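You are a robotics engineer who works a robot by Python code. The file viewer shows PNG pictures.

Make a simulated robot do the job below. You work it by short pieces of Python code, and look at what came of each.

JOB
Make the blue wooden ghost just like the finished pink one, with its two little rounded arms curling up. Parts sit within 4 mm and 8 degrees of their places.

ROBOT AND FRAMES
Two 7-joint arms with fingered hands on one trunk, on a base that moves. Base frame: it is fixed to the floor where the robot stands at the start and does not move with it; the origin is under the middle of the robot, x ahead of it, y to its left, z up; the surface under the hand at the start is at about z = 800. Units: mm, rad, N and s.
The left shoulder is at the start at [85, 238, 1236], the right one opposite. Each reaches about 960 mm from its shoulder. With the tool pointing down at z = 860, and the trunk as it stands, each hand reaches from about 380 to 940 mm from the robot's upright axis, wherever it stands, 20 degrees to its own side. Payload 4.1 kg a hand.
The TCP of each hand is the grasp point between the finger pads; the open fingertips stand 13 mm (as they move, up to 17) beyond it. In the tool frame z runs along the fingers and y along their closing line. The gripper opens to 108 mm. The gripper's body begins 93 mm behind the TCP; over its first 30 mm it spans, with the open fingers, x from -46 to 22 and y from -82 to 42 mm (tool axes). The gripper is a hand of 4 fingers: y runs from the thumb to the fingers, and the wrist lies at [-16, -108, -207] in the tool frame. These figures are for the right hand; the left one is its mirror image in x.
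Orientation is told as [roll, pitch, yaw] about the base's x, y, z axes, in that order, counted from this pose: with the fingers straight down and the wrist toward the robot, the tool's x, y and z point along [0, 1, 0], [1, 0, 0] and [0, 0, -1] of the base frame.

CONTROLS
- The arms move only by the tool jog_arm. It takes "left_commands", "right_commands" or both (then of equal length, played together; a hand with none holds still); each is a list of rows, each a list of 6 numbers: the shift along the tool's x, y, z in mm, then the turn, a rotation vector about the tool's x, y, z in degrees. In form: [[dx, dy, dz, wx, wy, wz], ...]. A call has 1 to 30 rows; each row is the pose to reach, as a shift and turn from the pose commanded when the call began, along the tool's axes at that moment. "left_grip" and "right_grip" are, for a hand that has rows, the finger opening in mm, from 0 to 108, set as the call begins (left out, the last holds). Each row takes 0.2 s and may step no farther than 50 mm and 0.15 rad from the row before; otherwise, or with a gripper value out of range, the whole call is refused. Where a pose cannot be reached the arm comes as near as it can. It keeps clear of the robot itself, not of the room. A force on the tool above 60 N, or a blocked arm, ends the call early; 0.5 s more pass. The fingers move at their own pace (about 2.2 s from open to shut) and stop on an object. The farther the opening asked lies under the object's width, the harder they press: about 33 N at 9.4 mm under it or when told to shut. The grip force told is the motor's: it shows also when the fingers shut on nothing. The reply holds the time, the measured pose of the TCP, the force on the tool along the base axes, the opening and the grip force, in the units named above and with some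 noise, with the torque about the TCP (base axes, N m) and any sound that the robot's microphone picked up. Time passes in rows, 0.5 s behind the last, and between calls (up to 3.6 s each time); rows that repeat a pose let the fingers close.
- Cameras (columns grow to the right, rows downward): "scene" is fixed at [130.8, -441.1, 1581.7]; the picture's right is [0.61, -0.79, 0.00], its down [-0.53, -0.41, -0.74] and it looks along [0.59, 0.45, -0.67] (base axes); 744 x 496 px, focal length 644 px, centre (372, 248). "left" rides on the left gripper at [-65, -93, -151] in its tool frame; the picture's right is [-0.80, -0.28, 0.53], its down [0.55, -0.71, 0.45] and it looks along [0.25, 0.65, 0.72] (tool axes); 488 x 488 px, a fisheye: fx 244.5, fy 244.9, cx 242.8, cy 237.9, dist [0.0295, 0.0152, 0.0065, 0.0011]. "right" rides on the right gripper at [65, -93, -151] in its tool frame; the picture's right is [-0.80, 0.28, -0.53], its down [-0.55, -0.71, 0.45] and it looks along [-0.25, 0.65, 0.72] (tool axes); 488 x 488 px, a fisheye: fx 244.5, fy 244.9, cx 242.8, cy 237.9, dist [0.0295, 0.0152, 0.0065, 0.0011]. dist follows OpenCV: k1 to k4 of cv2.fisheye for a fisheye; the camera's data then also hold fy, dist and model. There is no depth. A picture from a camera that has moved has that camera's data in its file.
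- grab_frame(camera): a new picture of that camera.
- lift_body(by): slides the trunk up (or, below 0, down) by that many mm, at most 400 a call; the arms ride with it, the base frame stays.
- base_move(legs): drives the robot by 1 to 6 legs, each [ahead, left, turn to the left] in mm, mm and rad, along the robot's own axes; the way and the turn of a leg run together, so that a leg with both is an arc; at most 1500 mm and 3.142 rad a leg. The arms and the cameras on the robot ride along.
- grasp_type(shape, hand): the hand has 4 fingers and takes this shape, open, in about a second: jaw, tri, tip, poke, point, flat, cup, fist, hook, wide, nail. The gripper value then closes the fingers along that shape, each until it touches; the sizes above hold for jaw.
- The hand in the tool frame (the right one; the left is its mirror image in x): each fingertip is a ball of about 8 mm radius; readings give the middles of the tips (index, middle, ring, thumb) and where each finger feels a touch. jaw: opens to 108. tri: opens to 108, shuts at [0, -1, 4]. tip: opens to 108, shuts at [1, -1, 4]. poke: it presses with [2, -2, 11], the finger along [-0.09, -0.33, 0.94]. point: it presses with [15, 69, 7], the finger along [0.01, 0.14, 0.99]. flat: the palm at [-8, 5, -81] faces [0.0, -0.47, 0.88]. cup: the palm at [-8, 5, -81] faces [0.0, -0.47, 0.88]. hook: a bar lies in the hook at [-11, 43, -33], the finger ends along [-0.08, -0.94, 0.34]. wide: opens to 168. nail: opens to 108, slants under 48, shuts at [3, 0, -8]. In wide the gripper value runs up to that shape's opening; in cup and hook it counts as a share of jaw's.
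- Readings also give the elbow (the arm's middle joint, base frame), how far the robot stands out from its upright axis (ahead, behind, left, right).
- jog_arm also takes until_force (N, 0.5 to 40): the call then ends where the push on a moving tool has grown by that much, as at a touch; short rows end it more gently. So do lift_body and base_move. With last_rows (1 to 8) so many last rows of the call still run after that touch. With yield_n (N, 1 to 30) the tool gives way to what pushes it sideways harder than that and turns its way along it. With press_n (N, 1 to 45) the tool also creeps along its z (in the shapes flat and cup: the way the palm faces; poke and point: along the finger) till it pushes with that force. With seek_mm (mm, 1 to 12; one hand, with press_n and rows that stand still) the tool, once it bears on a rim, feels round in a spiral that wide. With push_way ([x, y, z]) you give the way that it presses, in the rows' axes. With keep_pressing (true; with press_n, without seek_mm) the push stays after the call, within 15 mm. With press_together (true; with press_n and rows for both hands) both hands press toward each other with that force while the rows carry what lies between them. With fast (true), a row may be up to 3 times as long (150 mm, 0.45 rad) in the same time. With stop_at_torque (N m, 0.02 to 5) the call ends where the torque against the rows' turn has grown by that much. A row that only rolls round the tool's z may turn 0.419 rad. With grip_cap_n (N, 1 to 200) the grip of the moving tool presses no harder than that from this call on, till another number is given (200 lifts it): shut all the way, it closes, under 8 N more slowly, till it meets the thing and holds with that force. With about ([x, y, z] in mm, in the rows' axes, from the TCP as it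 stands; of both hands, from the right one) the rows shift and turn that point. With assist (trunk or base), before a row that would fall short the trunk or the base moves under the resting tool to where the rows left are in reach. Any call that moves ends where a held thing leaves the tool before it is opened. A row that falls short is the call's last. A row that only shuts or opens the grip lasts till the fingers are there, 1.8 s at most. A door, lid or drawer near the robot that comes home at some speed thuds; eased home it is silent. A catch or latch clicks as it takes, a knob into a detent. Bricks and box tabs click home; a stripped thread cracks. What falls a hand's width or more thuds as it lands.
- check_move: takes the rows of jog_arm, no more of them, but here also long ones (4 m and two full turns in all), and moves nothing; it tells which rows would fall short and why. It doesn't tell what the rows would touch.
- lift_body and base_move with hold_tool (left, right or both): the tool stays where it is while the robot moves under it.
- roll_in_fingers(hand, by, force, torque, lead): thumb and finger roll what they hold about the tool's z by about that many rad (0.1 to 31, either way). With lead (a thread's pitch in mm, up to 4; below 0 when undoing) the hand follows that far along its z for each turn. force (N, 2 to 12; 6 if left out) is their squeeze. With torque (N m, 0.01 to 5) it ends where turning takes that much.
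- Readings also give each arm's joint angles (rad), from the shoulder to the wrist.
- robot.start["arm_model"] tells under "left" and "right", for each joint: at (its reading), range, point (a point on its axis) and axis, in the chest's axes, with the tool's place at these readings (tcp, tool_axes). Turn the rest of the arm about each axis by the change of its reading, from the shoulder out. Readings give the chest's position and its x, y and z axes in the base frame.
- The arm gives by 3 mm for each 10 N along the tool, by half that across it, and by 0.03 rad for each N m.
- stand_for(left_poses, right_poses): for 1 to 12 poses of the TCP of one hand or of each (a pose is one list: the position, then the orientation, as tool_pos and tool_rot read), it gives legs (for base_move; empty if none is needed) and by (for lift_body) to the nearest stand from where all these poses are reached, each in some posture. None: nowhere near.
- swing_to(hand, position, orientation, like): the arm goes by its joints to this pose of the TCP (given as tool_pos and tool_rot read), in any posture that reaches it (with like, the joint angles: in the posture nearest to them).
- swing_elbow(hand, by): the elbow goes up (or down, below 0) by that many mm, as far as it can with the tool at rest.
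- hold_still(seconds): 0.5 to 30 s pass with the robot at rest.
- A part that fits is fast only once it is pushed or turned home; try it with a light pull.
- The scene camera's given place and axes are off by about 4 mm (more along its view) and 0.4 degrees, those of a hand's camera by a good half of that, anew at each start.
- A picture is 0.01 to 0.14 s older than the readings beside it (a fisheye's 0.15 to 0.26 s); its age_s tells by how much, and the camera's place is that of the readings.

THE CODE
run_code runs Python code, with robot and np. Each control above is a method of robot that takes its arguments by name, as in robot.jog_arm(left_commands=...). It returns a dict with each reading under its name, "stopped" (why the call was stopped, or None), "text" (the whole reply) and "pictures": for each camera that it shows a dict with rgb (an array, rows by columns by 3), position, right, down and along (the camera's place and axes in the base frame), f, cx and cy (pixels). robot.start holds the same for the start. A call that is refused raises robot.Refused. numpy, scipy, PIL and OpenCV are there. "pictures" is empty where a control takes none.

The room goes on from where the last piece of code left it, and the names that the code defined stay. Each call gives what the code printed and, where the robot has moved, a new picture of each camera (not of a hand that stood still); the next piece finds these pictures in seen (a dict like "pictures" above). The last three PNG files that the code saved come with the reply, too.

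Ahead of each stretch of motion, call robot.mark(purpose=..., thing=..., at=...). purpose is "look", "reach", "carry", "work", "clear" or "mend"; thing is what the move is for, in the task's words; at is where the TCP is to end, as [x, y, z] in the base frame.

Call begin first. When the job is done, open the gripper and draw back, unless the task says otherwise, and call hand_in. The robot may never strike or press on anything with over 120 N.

Request:
begin()

```text
The code runs in /workdir/runs/start0.
t: 0.0
left_tool_pos: [631.1, 236.6, 1073.9]
left_tool_rot: [0.0, 0.001, 0.001]
left_wrist_force: [-0.5, 0.5, 0.5]
left_moment: [-0.02, 0.0, 0.02]
left_gripper_width: 107.5
left_grasp_force: 0.0
left_shape: jaw
left_fingertips: [[-8.9, 60.0, 3.9], [9.8, 61.2, 3.8], [27.7, 62.3, -0.2], [7.0, -60.5, 1.9]]
left_joint angles: [0.737, 0.532, -0.25, 2.135, 0.529, -2.018, 0.696]
left_elbow: [359.0, 389.9, 1013.8]
right_tool_pos: [616.3, -327.9, 1107.5]
right_tool_rot: [0.002, 0.001, 0.0]
right_wrist_force: [-0.2, -0.9, 0.1]
right_moment: [0.04, 0.0, -0.02]
right_gripper_width: 107.7
right_grasp_force: 0.0
right_shape: jaw
right_fingertips: [[8.8, 61.1, 3.7], [-10.1, 62.1, 3.9], [-28.3, 62.6, -0.3], [-6.4, -61.5, 1.7]]
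right_joint angles: [0.878, 1.265, -0.436, 1.836, -1.974, 1.463, -2.505]
right_elbow: [280.8, -568.2, 1211.1]
trunk travel left (down, up): [-737.0, 203.0]
robot x, y, heading: [3.2, 1.2, 0.001]
stands out: [713.0, 289.0, 468.0, 649.0]
chest position: [4.0, -1.3, 1230.1]
chest axes: [[1.0, 0.0, -0.0041], [0.0, 1.0, 0.0008], [0.0041, -0.0008, 1.0]]
at 0 s; pictures: scene, right, left
```

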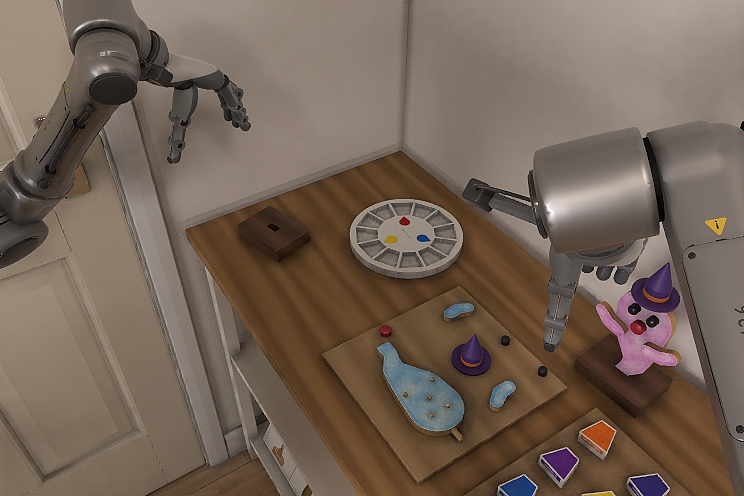

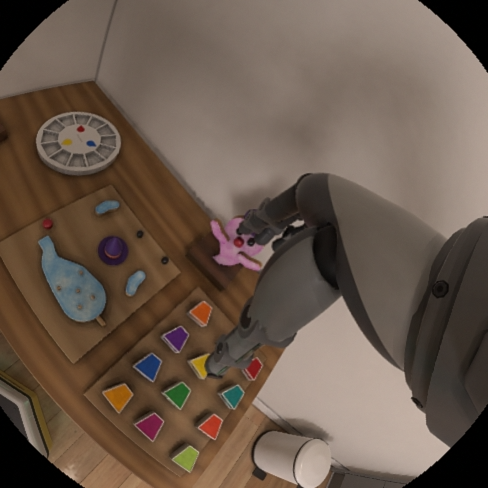

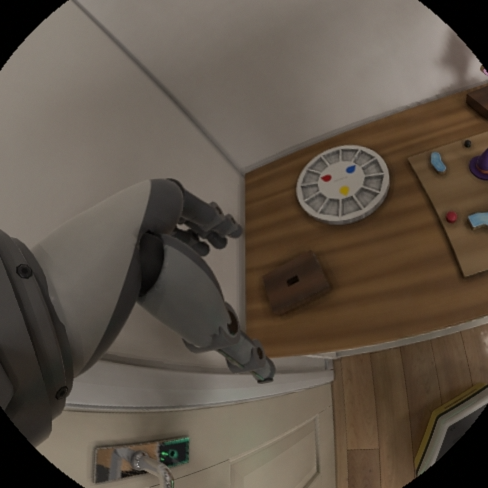

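```python
from PIL import Image
import cv2, json
print(robot.start.keys())
P=robot.start['pictures']
for k,p in P.items():
    print(k,{a:(b if a!='rgb' else b.shape) for a,b in p.items()})
def crop(p,x0,y0,x1,y1,s,name):
    im=Image.fromarray(p['rgb'][y0:y1,x0:x1]).resize(((x1-x0)*s,(y1-y0)*s),Image.LANCZOS); im.save(name)
crop(P['scene'],320,270,580,490,5,'a.png')
crop(P['scene'],560,240,720,420,7,'b.png')
crop(P['right'],0,170,280,370,5,'c.png')
print(robot.start['arm_model'])
```

```text
dict_keys(['stopped', 'text', 't', 'left_tool_pos', 'left_tool_rot', 'left_wrist_force', 'left_moment', 'left_gripper_width', 'left_grasp_force', 'left_shape', 'left_fingertips', 'left_joint angles', 'left_elbow', 'right_tool_pos', 'right_tool_rot', 'right_wrist_force', 'right_moment', 'right_gripper_width', 'right_grasp_force', 'right_shape', 'right_fingertips', 'right_joint angles', 'right_elbow', 'trunk travel left (down, up)', 'robot x, y, heading', 'stands out', 'chest position', 'chest axes', 'pictures', 'arm_model'])
scene {'position': array([ 130.8, -441.1, 1581.7]), 'right': array([ 0.6087, -0.7934,  0.    ]), 'down': array([-0.5297, -0.4064, -0.7444]), 'along': array([ 0.5906,  0.4531, -0.6677]), 'f': 644.0, 'cx': 372.0, 'cy': 248.0, 'age_s': 0.078, 'rgb': (496, 744, 3)}
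right {'position': array([ 521.3, -262.9, 1259.4]), 'right': array([ 0.2838, -0.7982,  0.5314]), 'down': array([-0.7062, -0.5488, -0.4473]), 'along': array([ 0.6486, -0.2484, -0.7194]), 'f': 244.5, 'cx': 242.8, 'cy': 237.9, 'fy': 244.9, 'dist': array([0.0295, 0.0152, 0.0065, 0.0011]), 'model': 'fisheye', 'age_s': 0.187, 'rgb': (488, 488, 3)}
left {'position': array([ 537.5,  174.3, 1224.9]), 'right': array([-0.2826, -0.7978, -0.5326]), 'down': array([-0.7062,  0.5488, -0.4473]), 'along': array([ 0.6491,  0.2497, -0.7185]), 'f': 244.5, 'cx': 242.8, 'cy': 237.9, 'fy': 244.9, 'dist': array([0.0295, 0.0152, 0.0065, 0.0011]), 'model': 'fisheye', 'age_s': 0.242, 'rgb': (488, 488, 3)}
{'left': {'at': [0.73601, 0.53285, -0.25011, 2.13541, 0.52831, -2.0183, 0.69621], 'range': [[-1.15192, 2.96706], [-0.40143, 2.56563], [-2.56563, 2.56563], [0.03491, 2.51327], [-2.86234, 2.86234], [-2.00713, 2.00713], [-3.00197, 3.00197]], 'point': [[65.0, 166.6, 0.4], [79.6, 238.6, 5.8], [154.9, 288.3, -65.2], [354.4, 391.5, -214.8], [414.9, 335.1, -141.9], [512.4, 255.5, 55.1], [545.8, 255.4, 11.4]], 'axis': [[0.0012, -0.9556, -0.2948], [0.7386, -0.1979, 0.6445], [-0.6557, -0.4331, 0.6185], [-0.0309, -0.8031, -0.5951], [-0.2865, 0.5775, -0.7644], [-0.5093, -0.7676, -0.389], [-0.6076, 0.0006, 0.7943]], 'slides': [False, False, False, False, False, False, False], 'tcp': [622.1, 239.1, -151.1], 'tool_axes': [[0.0, 1.0, -0.0008], [1.0, 0.0, 0.0072], [0.0072, -0.0008, -1.0]]}, 'right': {'at': [0.87773, 1.26501, -0.4372, 1.83644, -1.97362, 1.46206, -2.5042], 'range': [[-1.15192, 2.96706], [-0.40143, 2.56563], [-2.56563, 2.56563], [0.03491, 2.51327], [-2.86234, 2.86234], [-2.00713, 2.00713], [-3.00197, 3.00197]], 'point': [[65.0, -164.7, 0.7], [81.7, -236.0, 8.3], [132.1, -338.5, -3.4], [276.2, -566.1,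 -18.6], [370.5, -527.7, 23.6], [496.9, -342.4, 89.5], [530.3, -342.4, 45.8]], 'axis': [[-0.0012, -0.9551, 0.2963], [-0.6359, -0.2279, -0.7374], [0.4385, -0.8929, -0.1021], [-0.3062, -0.2552, 0.9171], [0.7002, 0.5923, 0.3986], [-0.4732, 0.8031, -0.362], [0.6073, -0.0002, -0.7944]], 'slides': [False, False, False, False, False, False, False], 'tcp': [606.5, -326.3, -116.7], 'tool_axes': [[-0.0006, 1.0, -0.0007], [1.0, 0.0006, 0.0069], [0.0069, -0.0007, -1.0]]}}
at 0 s; pictures: a.png, b.png, c.png
```

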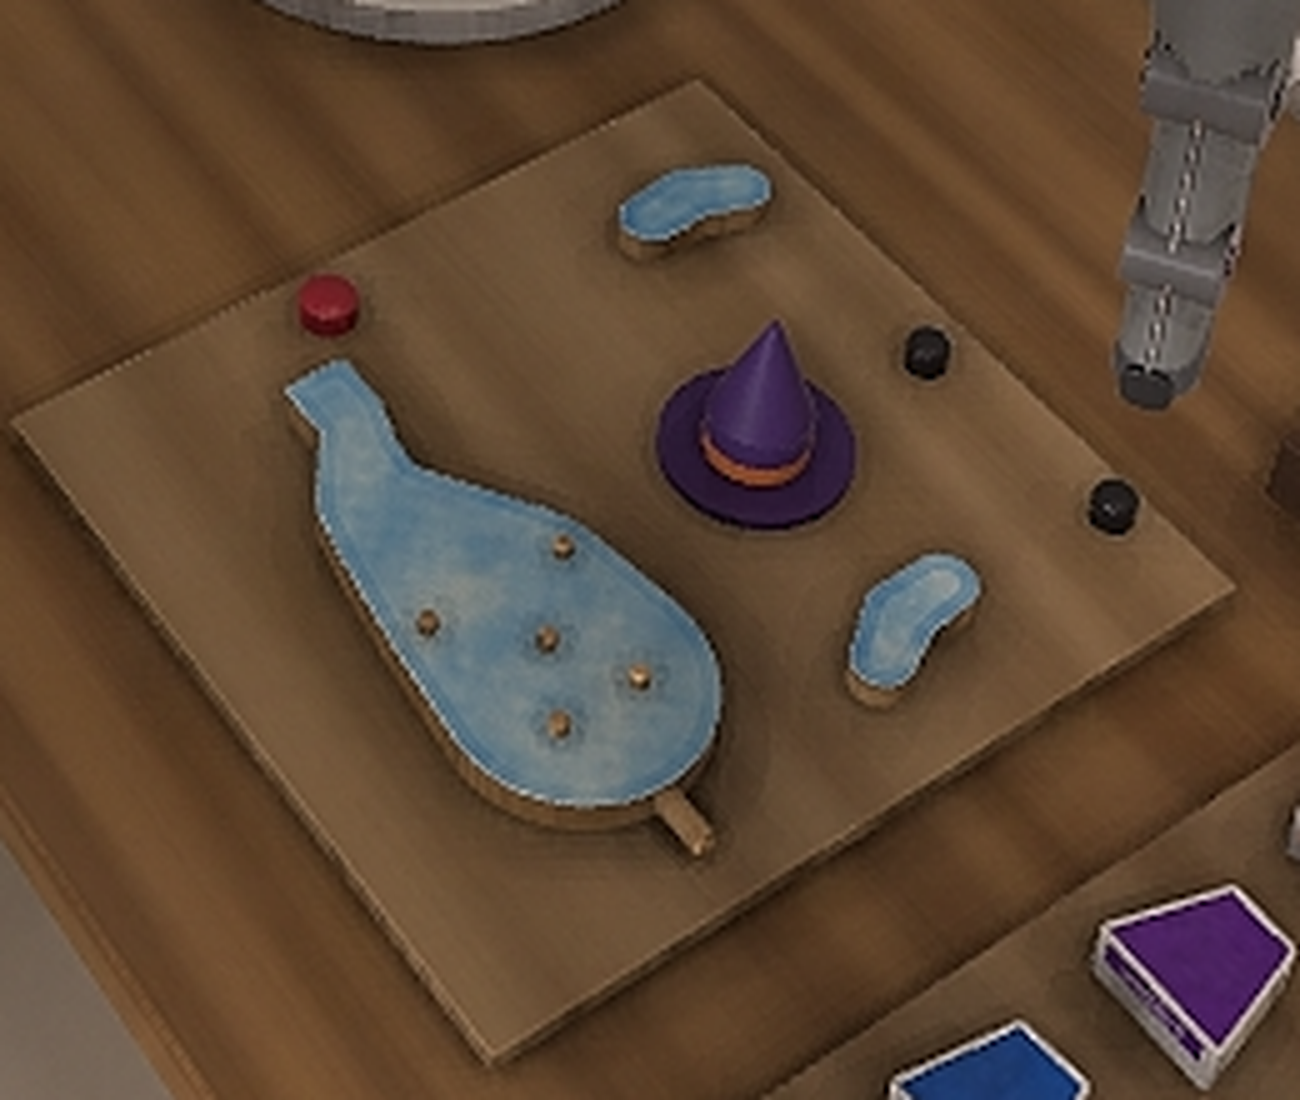

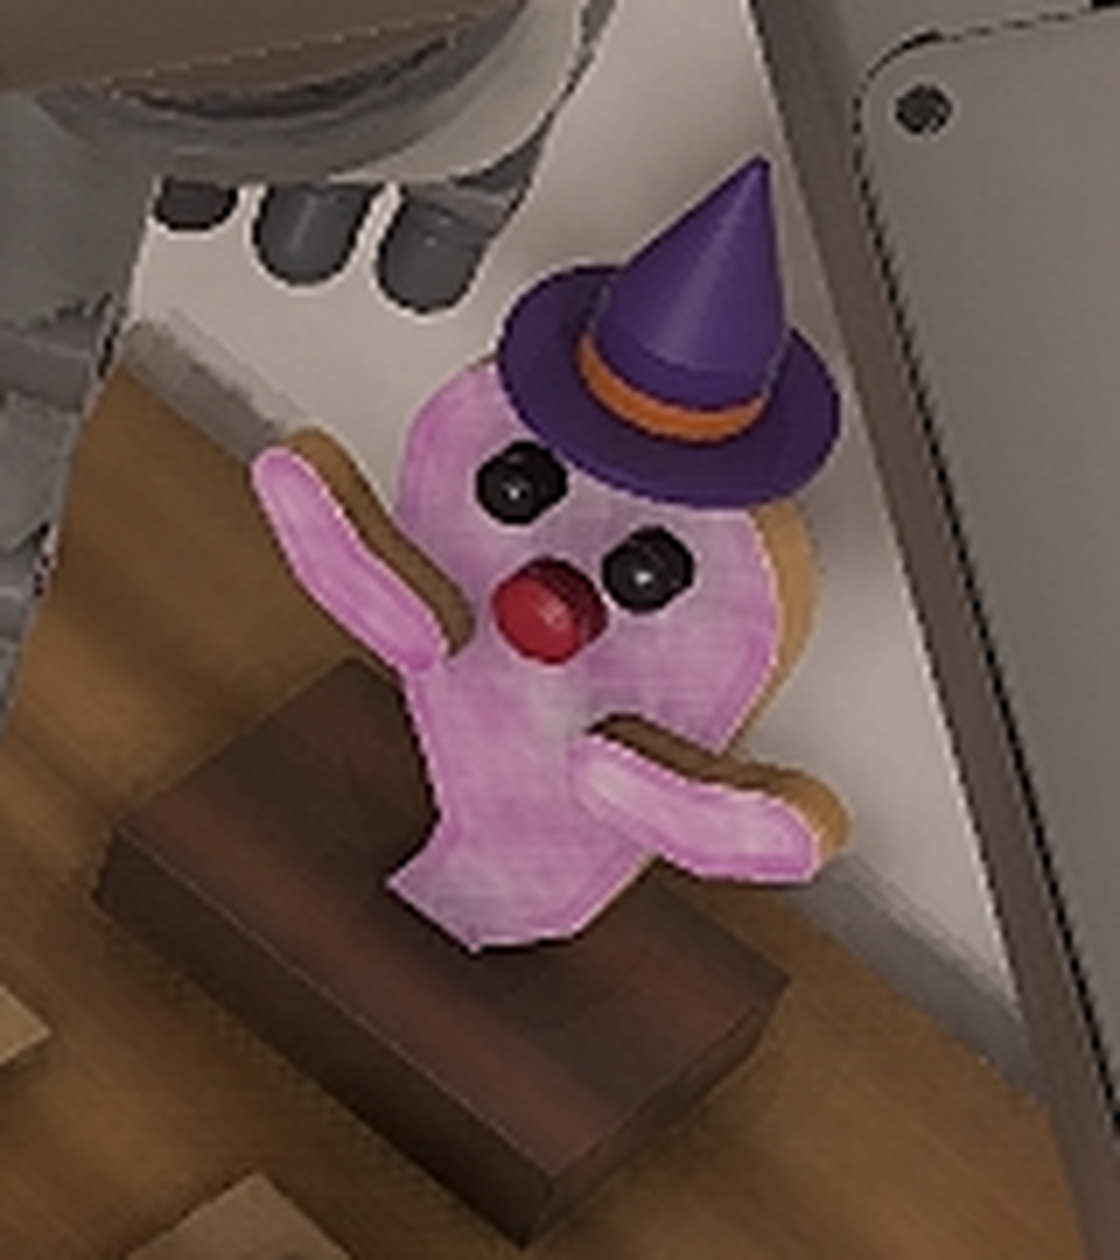

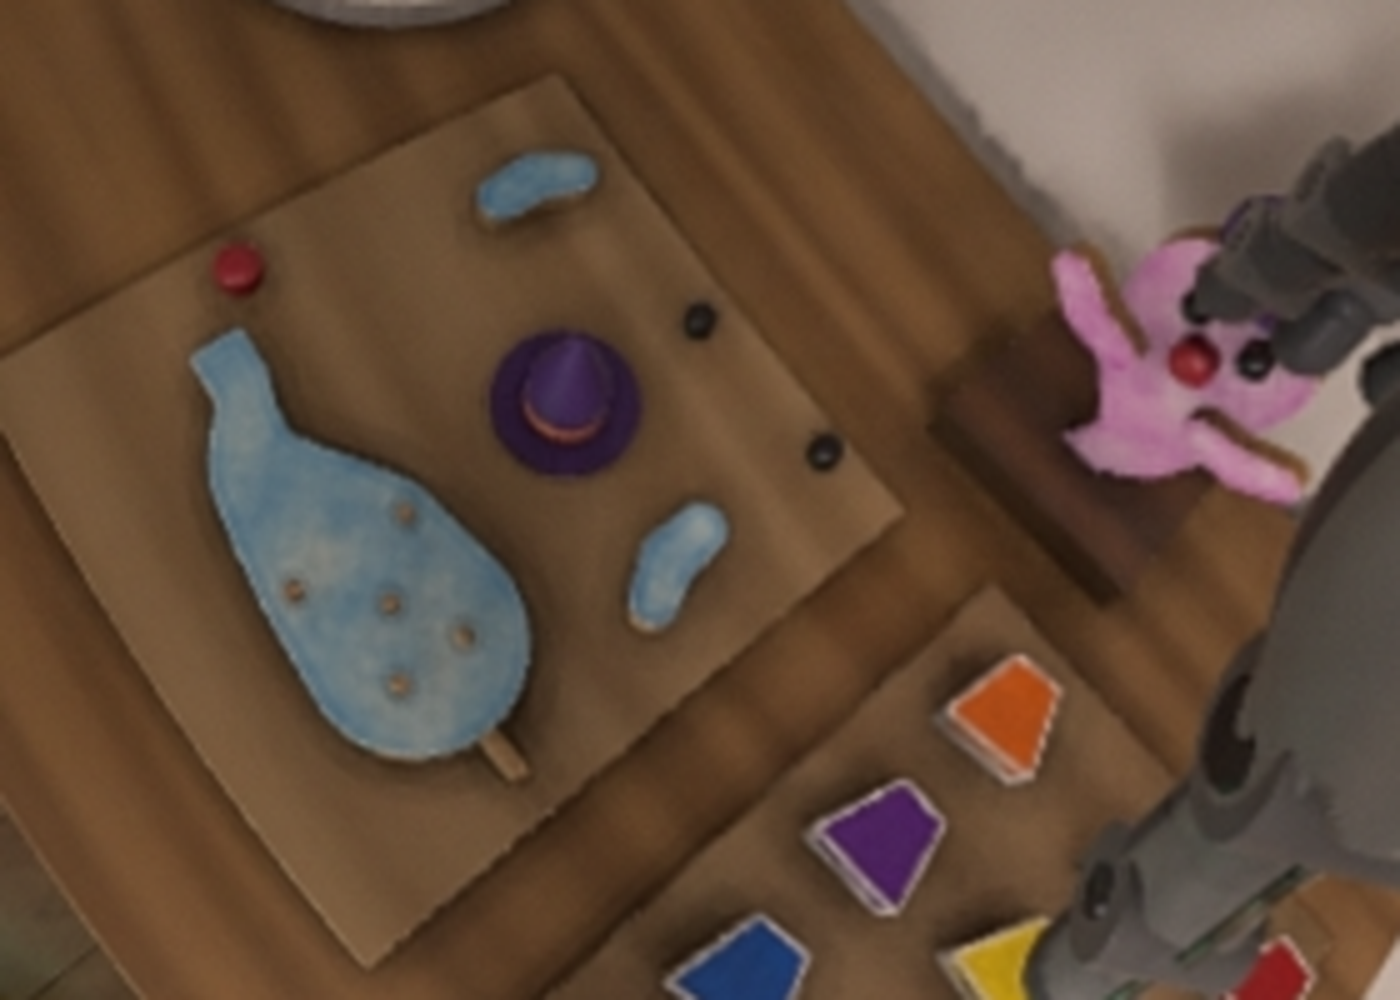

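```python
from scipy.spatial.transform import Rotation as Rot
from scipy.optimize import least_squares
np.set_printoptions(precision=2,suppress=True,linewidth=160)
def camR(p):
    M=np.array([p['right'],p['down'],p['along']],float)
    U,S,Vt=np.linalg.svd(M); return U@Vt
def proj(p,X):
    X=np.asarray(X,float); c=(X-np.asarray(p['position']))@camR(p).T
    if p.get('model')=='fisheye':
        r=np.hypot(c[...,0],c[...,1]); th=np.arctan2(r,c[...,2]); k=p['dist']
        td=th*(1+k[0]*th**2+k[1]*th**4+k[2]*th**6+k[3]*th**8); s=td/np.maximum(r,1e-9)
        return np.stack([p['f']*c[...,0]*s+p['cx'],p['fy']*c[...,1]*s+p['cy']],-1)
    return np.stack([p['f']*c[...,0]/c[...,2]+p['cx'],p['f']*c[...,1]/c[...,2]+p['cy']],-1)
def ray(p,uv):
    u,v=uv
    if p.get('model')=='fisheye':
        x=(u-p['cx'])/p['f']; y=(v-p['cy'])/p['fy']; td=np.hypot(x,y); th=td; k=p['dist']
        for i in range(30): th=td/(1+k[0]*th**2+k[1]*th**4+k[2]*th**6+k[3]*th**8)
        d=np.array([x/td*np.sin(th),y/td*np.sin(th),np.cos(th)])
    else:
        d=np.array([(u-p['cx'])/p['f'],(v-p['cy'])/p['f'],1]); d/=np.linalg.norm(d)
    return d@camR(p)
def onz(p,uv,z):
    d=ray(p,uv); o=np.asarray(p['position']); return o+d*(z-o[2])/d[2]
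def tri(obs):
    A=np.zeros((3,3)); b=np.zeros(3)
    for p,uv in obs:
        d=ray(p,uv); M=np.eye(3)-np.outer(d,d); A+=M; b+=M@np.asarray(p['position'])
    X=np.linalg.solve(A,b)
    return X,[np.round(proj(p,X)-uv,1) for p,uv in obs]
def ortho(p,x0,x1,y0,y1,z,s,name=None,grid=10):
    # picture: up = +x, left = +y
    xs=x1-(np.arange(int((x1-x0)*s))+.5)/s; ys=y1-(np.arange(int((y1-y0)*s))+.5)/s
    X,Y=np.meshgrid(xs,ys,indexing='ij'); uv=proj(p,np.stack([X,Y,np.full_like(X,z)],-1)).astype(np.float32)
    im=cv2.remap(np.ascontiguousarray(p['rgb']),uv[...,0],uv[...,1],cv2.INTER_CUBIC)
    if grid:
        for x in np.arange(np.ceil(x0/grid)*grid,x1,grid):
            r=int((x1-x)*s); cv2.line(im,(0,r),(8,r),(255,255,0),1); cv2.putText(im,str(int(x)),(10,r+4),0,0.4,(255,255,0),1)
            for y in np.arange(np.ceil(y0/grid)*grid,y1,grid): cv2.circle(im,(int((y1-y)*s),r),1,(255,255,255),-1)
        for y in np.arange(np.ceil(y0/grid)*grid,y1,grid):
            c=int((y1-y)*s); cv2.line(im,(c,0),(c,8),(255,255,0),1); cv2.putText(im,str(int(y)),(c-14,20),0,0.4,(255,255,0),1)
    if name: Image.fromarray(im).save(name)
    return im
S0,R0,L0=P['scene'],P['right'],P['left']
def A(u,v): return np.array([320+u/5-.5,270+v/5-.5])
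def C(u,v): return np.array([u/5-.5,170+v/5-.5])
def B(u,v): return np.array([560+u/7-.5,240+v/7-.5])
pts={'c_far_left':(A(697,80),C(556,75)),'c_far_right':(A(1236,587),C(903,513)),'c_near_right':(A(492,1062),C(368,968)),
'tail1':(A(286,389),C(191,357)),'tail2':(A(344,360),C(241,327)),'nose':(A(328,297),C(238,266)),'hat_tip':(A(776,319),C(575,336)),
'eye1':(A(927,347),C(700,319)),'eye2':(A(1114,500),C(825,450)),'dA':(A(564,543),C(405,511)),'dB':(A(428,619),C(293,590)),'dN':(A(548,634),C(389,602)),'dE1':(A(640,675),C(462,635)),'dE2':(A(560,720),C(399,685)),
'dhat':(A(703,845),C(518,773)),'pnose':(B(540,620),C(1190,362)),'peye':(B(643,575),C(1255,360))}
for k,(a,c) in pts.items(): print(k,*tri([(S0,a),(R0,c)]))
crop(L0,240,120,488,340,5,'c.png')
crop(S0,220,190,330,275,10,'b.png')
```

```text
c_far_left [861.41 -72.8  772.25] [array([-0.7, -0.3]), array([0.5, 0.2])]
c_far_right [ 759.63 -321.71  793.37] [array([ 0.2, -0.1]), array([-0.1,  0. ])]
c_near_right [ 500.34 -231.7   796.09] [array([-0.7, -0.2]), array([0.6, 0.1])]
tail1 [638.82 -58.45 807.97] [array([-1. , -0.9]), array([0.9, 0.7])]
tail2 [660.51 -64.49 805.57] [array([-1.1, -0.9]), array([0.9, 0.7])]
nose [679.69 -44.55 803.43] [array([-0.8, -0.7]), array([0.7, 0.6])]
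hat_tip [ 716.56 -180.48  853.92] [array([-1.2, -0.2]), array([0.9, 0.2])]
eye1 [ 784.35 -204.56  794.25] [array([-0.1,  0. ]), array([ 0.1, -0. ])]
eye2 [ 762.72 -279.58  798.12] [array([ 0.1, -0. ]), array([-0.,  0.])]
dA [ 640.14 -159.99  810.46] [array([-0.9, -0.3]), array([0.7, 0.3])]
dB [ 592.82 -144.71  812.92] [array([-0.9, -0.4]), array([0.7, 0.3])]
dN [ 608.91 -175.02  813.51] [array([-0.9, -0.3]), array([0.7, 0.2])]
dE1 [ 614.31 -202.57  811.49] [array([-1. , -0.3]), array([0.8, 0.2])]
dE2 [ 586.58 -194.02  814.55] [array([-0.8, -0.3]), array([0.7, 0.2])]
dhat [ 585.02 -243.2   801.32] [array([-0.6, -0.1]), array([0.4, 0.1])]
pnose [ 814.02 -374.25  914.02] [array([ 1. , -1.1]), array([-0.8,  0.7])]
peye [ 808.94 -388.23  941.4 ] [array([ 0.9, -1.1]), array([-0.8,  0.7])]
at 0 s; pictures: c.png, b.png
```

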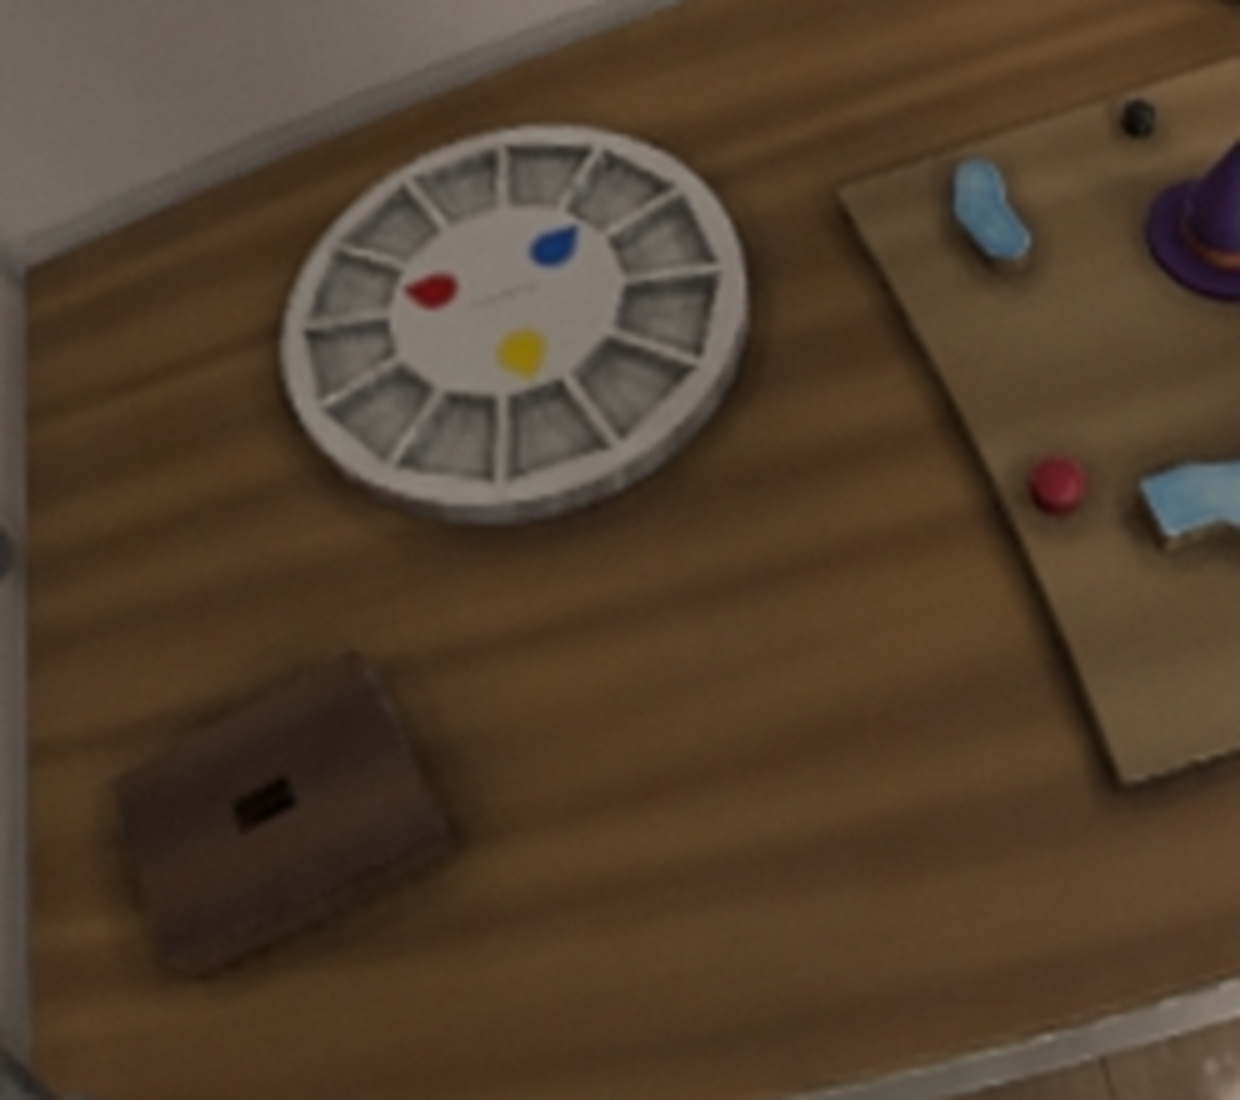

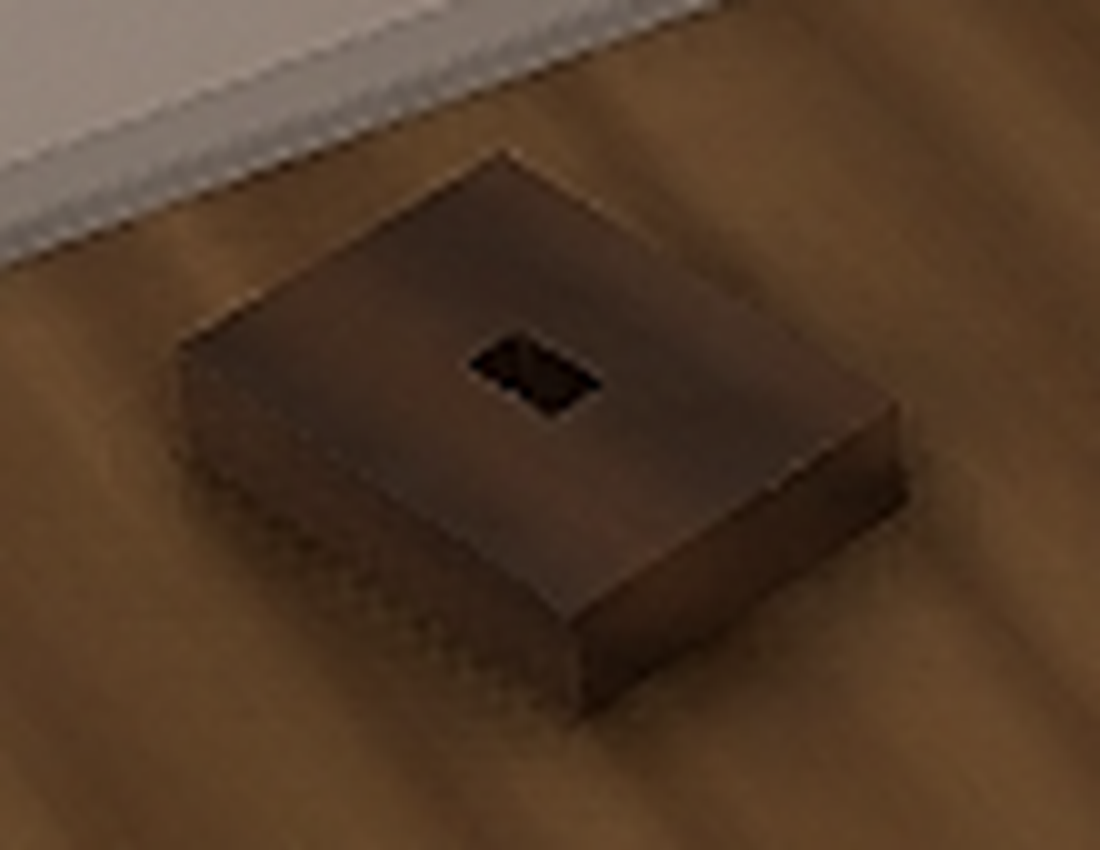

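```python
def grab(cam,n=6):
    ps=[robot.grab_frame(camera=cam) for i in range(n)]
    ps=[q['pictures'][cam] if 'pictures' in q else q for q in ps]
    p=dict(ps[-1]); p['rgb']=np.clip(np.mean([q['rgb'].astype(float) for q in ps],0)+.5,0,255).astype(np.uint8)
    for k in ('position','right','down','along'): p[k]=np.mean([q[k] for q in ps],0)
    p['sd']=np.std([q['position'] for q in ps],0)
    return p
r=robot.grab_frame(camera='scene'); print(r.keys(), r.get('text'))
S1=grab('scene'); R1=grab('right'); L1=grab('left')
for p in (S1,R1,L1): print(p['position'],p['sd'],p['right'],p['down'],p['along'])
ortho(S1,480,860,-340,20,812,3,'a.png',20)
ortho(R1,480,860,-340,20,812,3,'b.png',20)
ortho(L1,480,860,-200,340,812,2,'c.png',20)
```

```text
dict_keys(['stopped', 'text', 'taken', 'pictures']) taken
[ 130.8 -441.1 1581.7] [0. 0. 0.] [ 0.61 -0.79  0.  ] [-0.53 -0.41 -0.74] [ 0.59  0.45 -0.67]
[ 521.3 -262.9 1259.4] [0. 0. 0.] [ 0.28 -0.8   0.53] [-0.71 -0.55 -0.45] [ 0.65 -0.25 -0.72]
[ 537.5  174.3 1224.9] [0. 0. 0.] [-0.28 -0.8  -0.53] [-0.71  0.55 -0.45] [ 0.65  0.25 -0.72]
at 0 s; pictures: a.png, b.png, c.png
```

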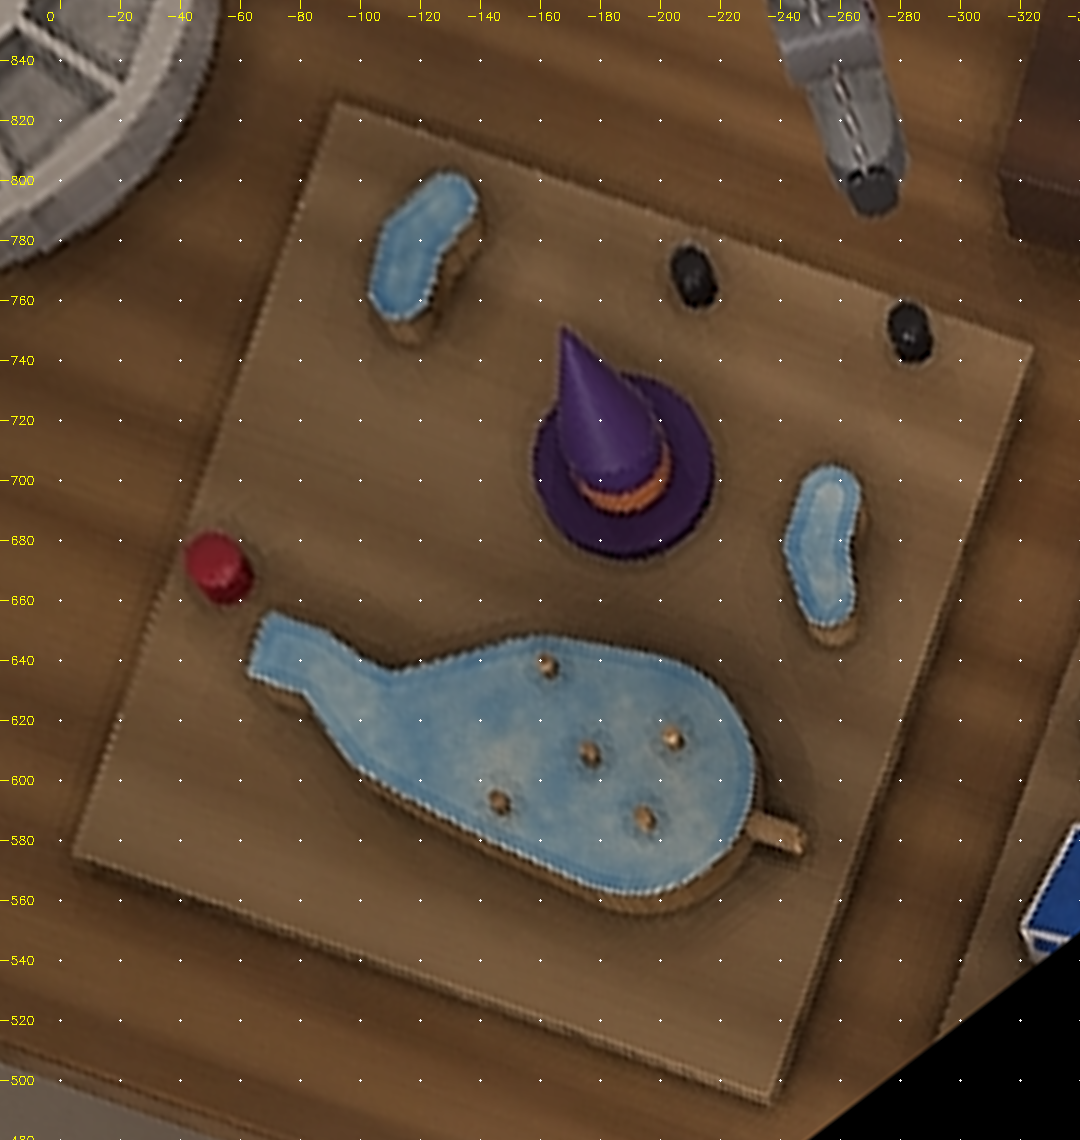

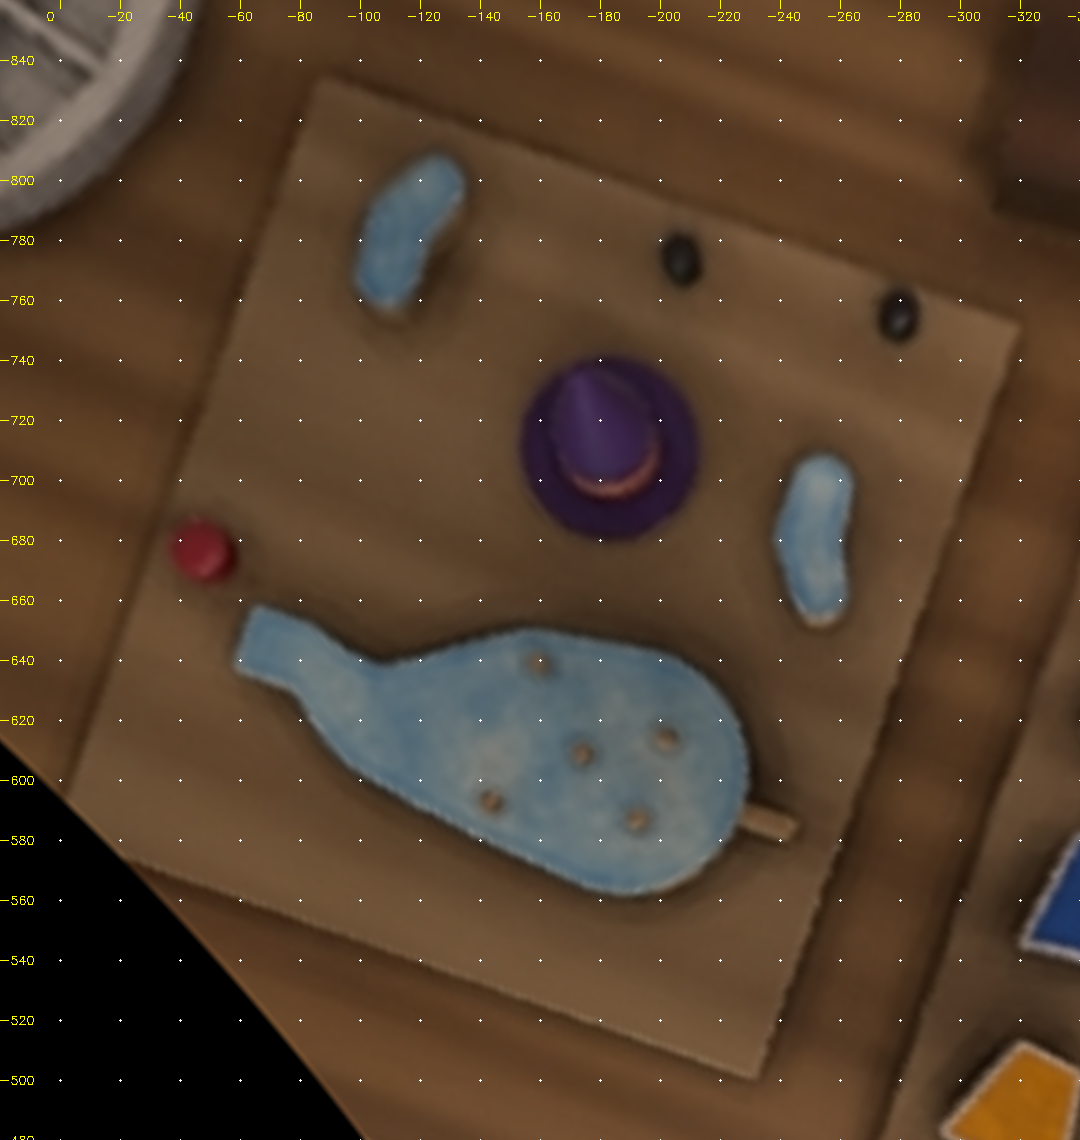

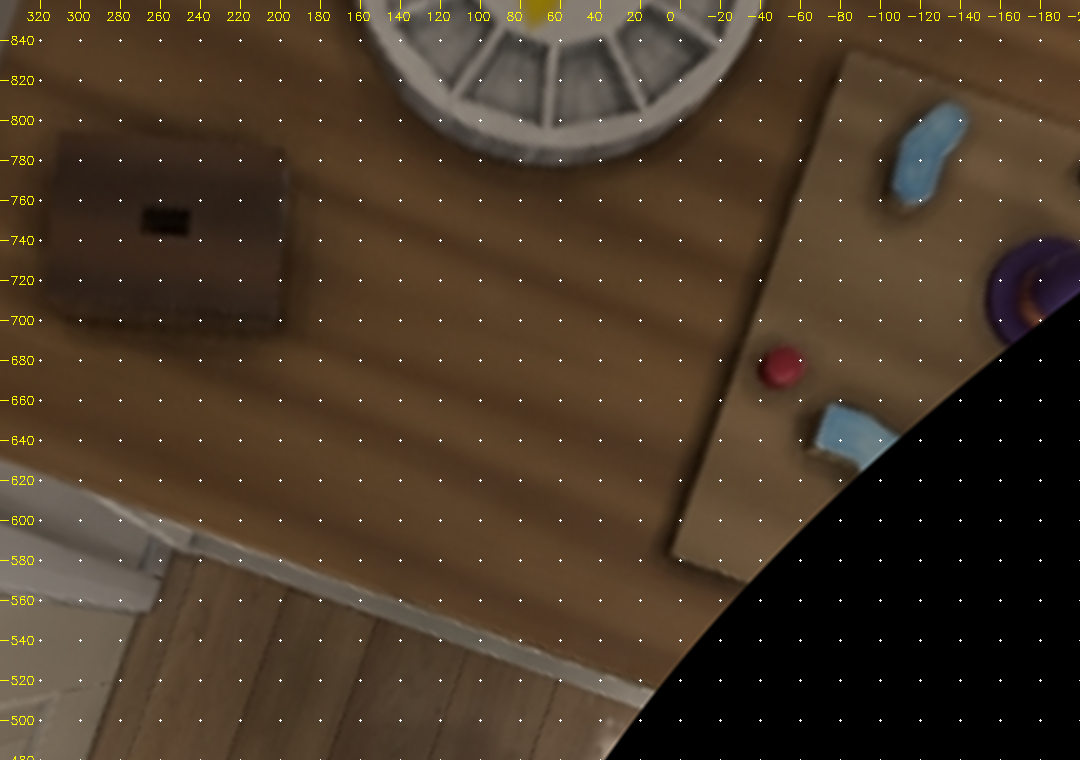

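```python
def oinv(p,x1,y1,s,z,u,v): return proj(p,[x1-v/s,y1-u/s,z])
oS=lambda u,v: oinv(S1,860,20,3,812,u,v); oR=lambda u,v: oinv(R1,860,20,3,812,u,v); oL=lambda u,v: oinv(L1,860,340,2,812,u,v)
Lc=lambda u,v: np.array([240+u/5-.5,120+v/5-.5]); Sb=lambda u,v: np.array([220+u/10-.5,190+v/10-.5])
obs={ # name:(level,{cam:uv})
'cFL':('b',{'S':A(697,80),'R':C(556,75),'L':Lc(838,190)}),
'cFR':('b',{'S':A(1236,587),'R':C(903,513)}),
'cNR':('b',{'S':A(492,1062),'R':C(368,968)}),
'cNL':('b',{'S':A(10,424),'L':Lc(1126,783)}),
't1':('g',{'S':A(286,389),'R':C(191,357),'L':Lc(1168,539)}),
't2':('g',{'S':A(344,360),'R':C(241,327),'L':Lc(1140,482)}),
'nose':(None,{'S':A(328,297),'R':C(238,266),'L':Lc(1059,481)}),
'e1':('e',{'S':A(927,352),'R':C(700,321),'L':Lc(1138,118)}),
'e2':('e',{'S':A(1114,505),'R':C(825,452)}),
's1':('s',{'S':Sb(503,150),'L':Lc(113,782)}),'s2':('s',{'S':Sb(897,400),'L':Lc(356,651)}),'s3':('s',{'S':Sb(572,618),'L':Lc(447,815)}),
'slot':('s',{'S':Sb(535,374),'L':Lc(265,804)}),
'dA':('d',{'S':A(564,543),'R':C(405,511)}),'dB':('d',{'S':A(428,619),'R':C(293,590)}),'dN':('d',{'S':A(548,634),'R':C(389,602)}),'dE1':('d',{'S':A(640,675),'R':C(462,635)}),'dE2':('d',{'S':A(560,720),'R':C(399,685)}),
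'pn':(None,{'S':B(540,620),'R':C(1190,362)}),'pe':(None,{'S':B(643,575),'R':C(1255,360)})}
def adj(p,d):
    q=dict(p); q['position']=np.asarray(p['position'])+d[:3]; M=camR(p)@Rot.from_rotvec(d[3:]).as_matrix().T
    q['right'],q['down'],q['along']=M; return q
cams={'S':S1,'R':R1,'L':L1}; names=list(obs); lv=['b','g','e','s','d']
X0=np.array([tri([(cams[c],uv) for c,uv in obs[n][1].items()])[0] for n in names])
def res(x):
    cs={c:adj(cams[c],x[6*i:6*i+6]) for i,c in enumerate('SRL')}; z=dict(zip(lv,x[18:23])); X=x[23:].reshape(-1,3); r=[]
    for i,c in enumerate('SRL'):
        k=1 if c=='S' else .55; r+=list(x[6*i:6*i+3]/(3*k))+list(x[6*i+3:6*i+6]/(0.005*k))
    for n,Xi in zip(names,X):
        for c,uv in obs[n][1].items(): r+=list((proj(cs[c],Xi)-uv)/.4)
        if obs[n][0]: r.append((Xi[2]-z[obs[n][0]])/.2)
    return np.array(r)
sol=least_squares(res,np.r_[np.zeros(18),[803,815,810,825,820],X0.ravel()],x_scale='jac')
print(sol.cost,sol.x[:18].reshape(3,6)*[1,1,1,57.3,57.3,57.3],sol.x[18:23])
XB=dict(zip(names,sol.x[23:].reshape(-1,3)))
for n in names: print(n,XB[n])
S2,R2,L2=[adj(cams[c],sol.x[6*i:6*i+6]) for i,c in enumerate('SRL')]
dS=sol.x[:6].copy()
zs=sol.x[21]
cs=[onz(S2,B(*uv),zs) for uv in [(118,826),(350,655),(790,982),(553,1178)]]; print(np.array(cs))
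print([onz(S2,B(*uv),800) for uv in [(90,893),(525,1248)]])
crop(S1,560,240,720,420,7,'b.png')
```

```text
19.70367434721764 [[ 1.06  1.77  0.82  0.11 -0.15 -0.09]
 [-0.21 -0.85 -0.21 -0.01 -0.01 -0.01]
 [-0.11  0.32 -0.04  0.03  0.06  0.05]] [807.4  819.66 812.84 828.91 826.15]
cFL [836.59 -86.49 807.42]
cFR [ 753.07 -321.06  807.41]
cNR [ 499.98 -232.41  807.38]
cNL [582.45   2.11 807.39]
t1 [635.39 -62.5  819.65]
t2 [655.94 -69.77 819.68]
nose [675.46 -49.44 816.33]
e1 [ 773.19 -208.14  812.83]
e2 [ 754.36 -280.55  812.84]
s1 [783.47 304.45 828.9 ]
s2 [774.26 196.5  828.88]
s3 [697.07 199.93 828.95]
slot [739.84 253.61 828.89]
dA [ 635.35 -163.5   826.15]
dB [ 590.12 -147.77  826.15]
dN [ 606.12 -177.33  826.16]
dE1 [ 610.58 -204.8   826.14]
dE2 [ 584.6  -195.66  826.16]
pn [ 807.1  -372.66  923.96]
pe [ 802.97 -386.52  949.92]
[[ 793.85 -313.11  828.91]
 [ 869.01 -333.64  828.91]
 [ 839.52 -439.06  828.91]
 [ 763.86 -417.64  828.91]]
[array([ 798.43, -311.13,  800.  ]), array([ 768.4 , -418.33,  800.  ])]
at 0 s; pictures: b.png
```

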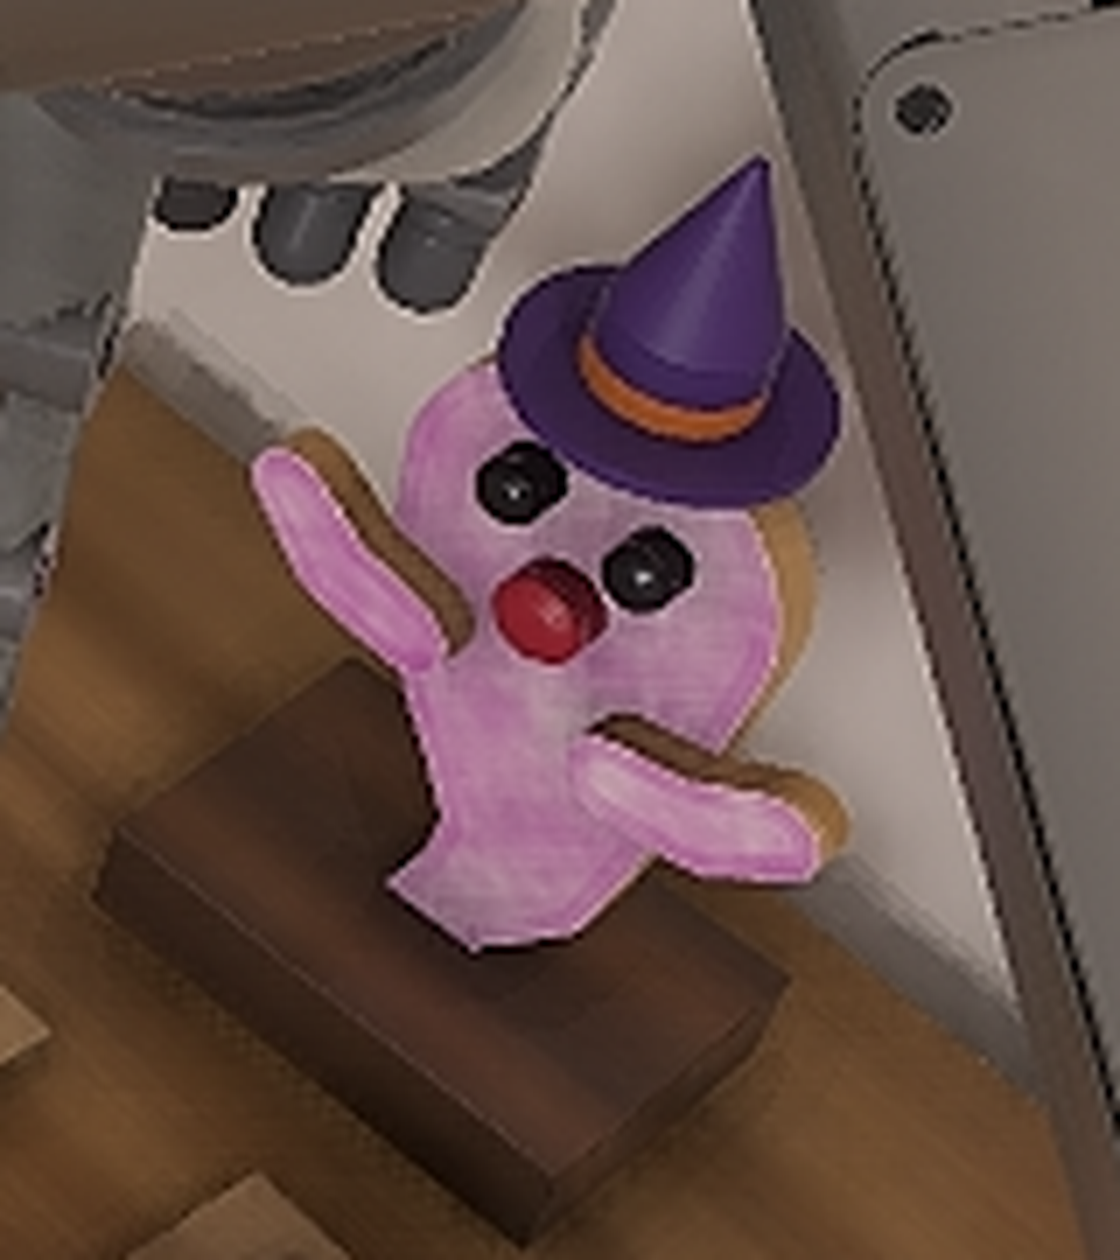

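```python
def plane(p,o,ex,ey,u0,u1,v0,v1,s,grid=10,gain=1.):
    us=u0+(np.arange(int((u1-u0)*s))+.5)/s; vs=v1-(np.arange(int((v1-v0)*s))+.5)/s
    V,U=np.meshgrid(vs,us,indexing='ij'); X=np.asarray(o)+U[...,None]*np.asarray(ex)+V[...,None]*np.asarray(ey)
    uv=proj(p,X).astype(np.float32); im=cv2.remap(np.ascontiguousarray(p['rgb']),uv[...,0],uv[...,1],cv2.INTER_CUBIC)
    im=np.clip(im*float(gain),0,255).astype(np.uint8)
    if grid:
        for v in np.arange(np.ceil(v0/grid)*grid,v1,grid):
            r=int((v1-v)*s); cv2.putText(im,str(int(v)),(2,r+4),0,0.4,(255,255,0),1)
            for u in np.arange(np.ceil(u0/grid)*grid,u1,grid): cv2.circle(im,(int((u-u0)*s),r),1,(255,255,255),-1)
        for u in np.arange(np.ceil(u0/grid)*grid,u1,grid): cv2.putText(im,str(int(u)),(int((u-u0)*s)-10,12),0,0.4,(255,255,0),1)
    return im
def save(name,*ims):
    h=max(i.shape[0] for i in ims); Image.fromarray(np.hstack([np.pad(i,((0,h-i.shape[0]),(0,4),(0,0))) for i in ims])).save(name)
pc=np.mean(cs,0); a=np.radians(-15.6); pn=np.array([np.cos(a),np.sin(a),0]); pex=np.array([np.sin(a),-np.cos(a),0]); ez=np.array([0,0,1.])
save('a.png',plane(S2,pc-6*pn,pex,ez,-80,90,-20,170,4.5),plane(S2,pc-18*pn,pex,ez,-80,90,-20,170,4.5))
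save('c.png',plane(R2,pc-6*pn,pex,ez,-80,90,-20,170,4.5),plane(R2,pc-18*pn,pex,ez,-80,90,-20,170,4.5))
bex=XB['dE2']-XB['dE1']; print(np.linalg.norm(bex)); bex=bex/np.linalg.norm(bex); bey=np.cross(ez,bex); print(bex,bey,np.degrees(np.arctan2(bex[1],bex[0])))
bo=(XB['t1']+XB['t2'])/2
save('b.png',plane(S2,bo,bex,bey,-170,90,-20,200,3),plane(R2,bo,bex,bey,-170,90,-20,200,3))
for n in ['dA','dB','dN','dE1','dE2']: print(n,(XB[n]-bo)@bex,(XB[n]-bo)@bey)
```

```text
27.54386917168671
[-0.94  0.33  0.  ] [-0.33 -0.94  0.  ] 160.61322471637175
dA -22.592852439639923 95.27010592495614
dB 25.291461585277517 95.4472883461966
dN 0.3969560304232235 118.01707321894492
dE1 -12.93425985374718 142.44745569896827
dE2 14.609609317939515 142.4474556989683
at 0 s; pictures: a.png, c.png, b.png
```

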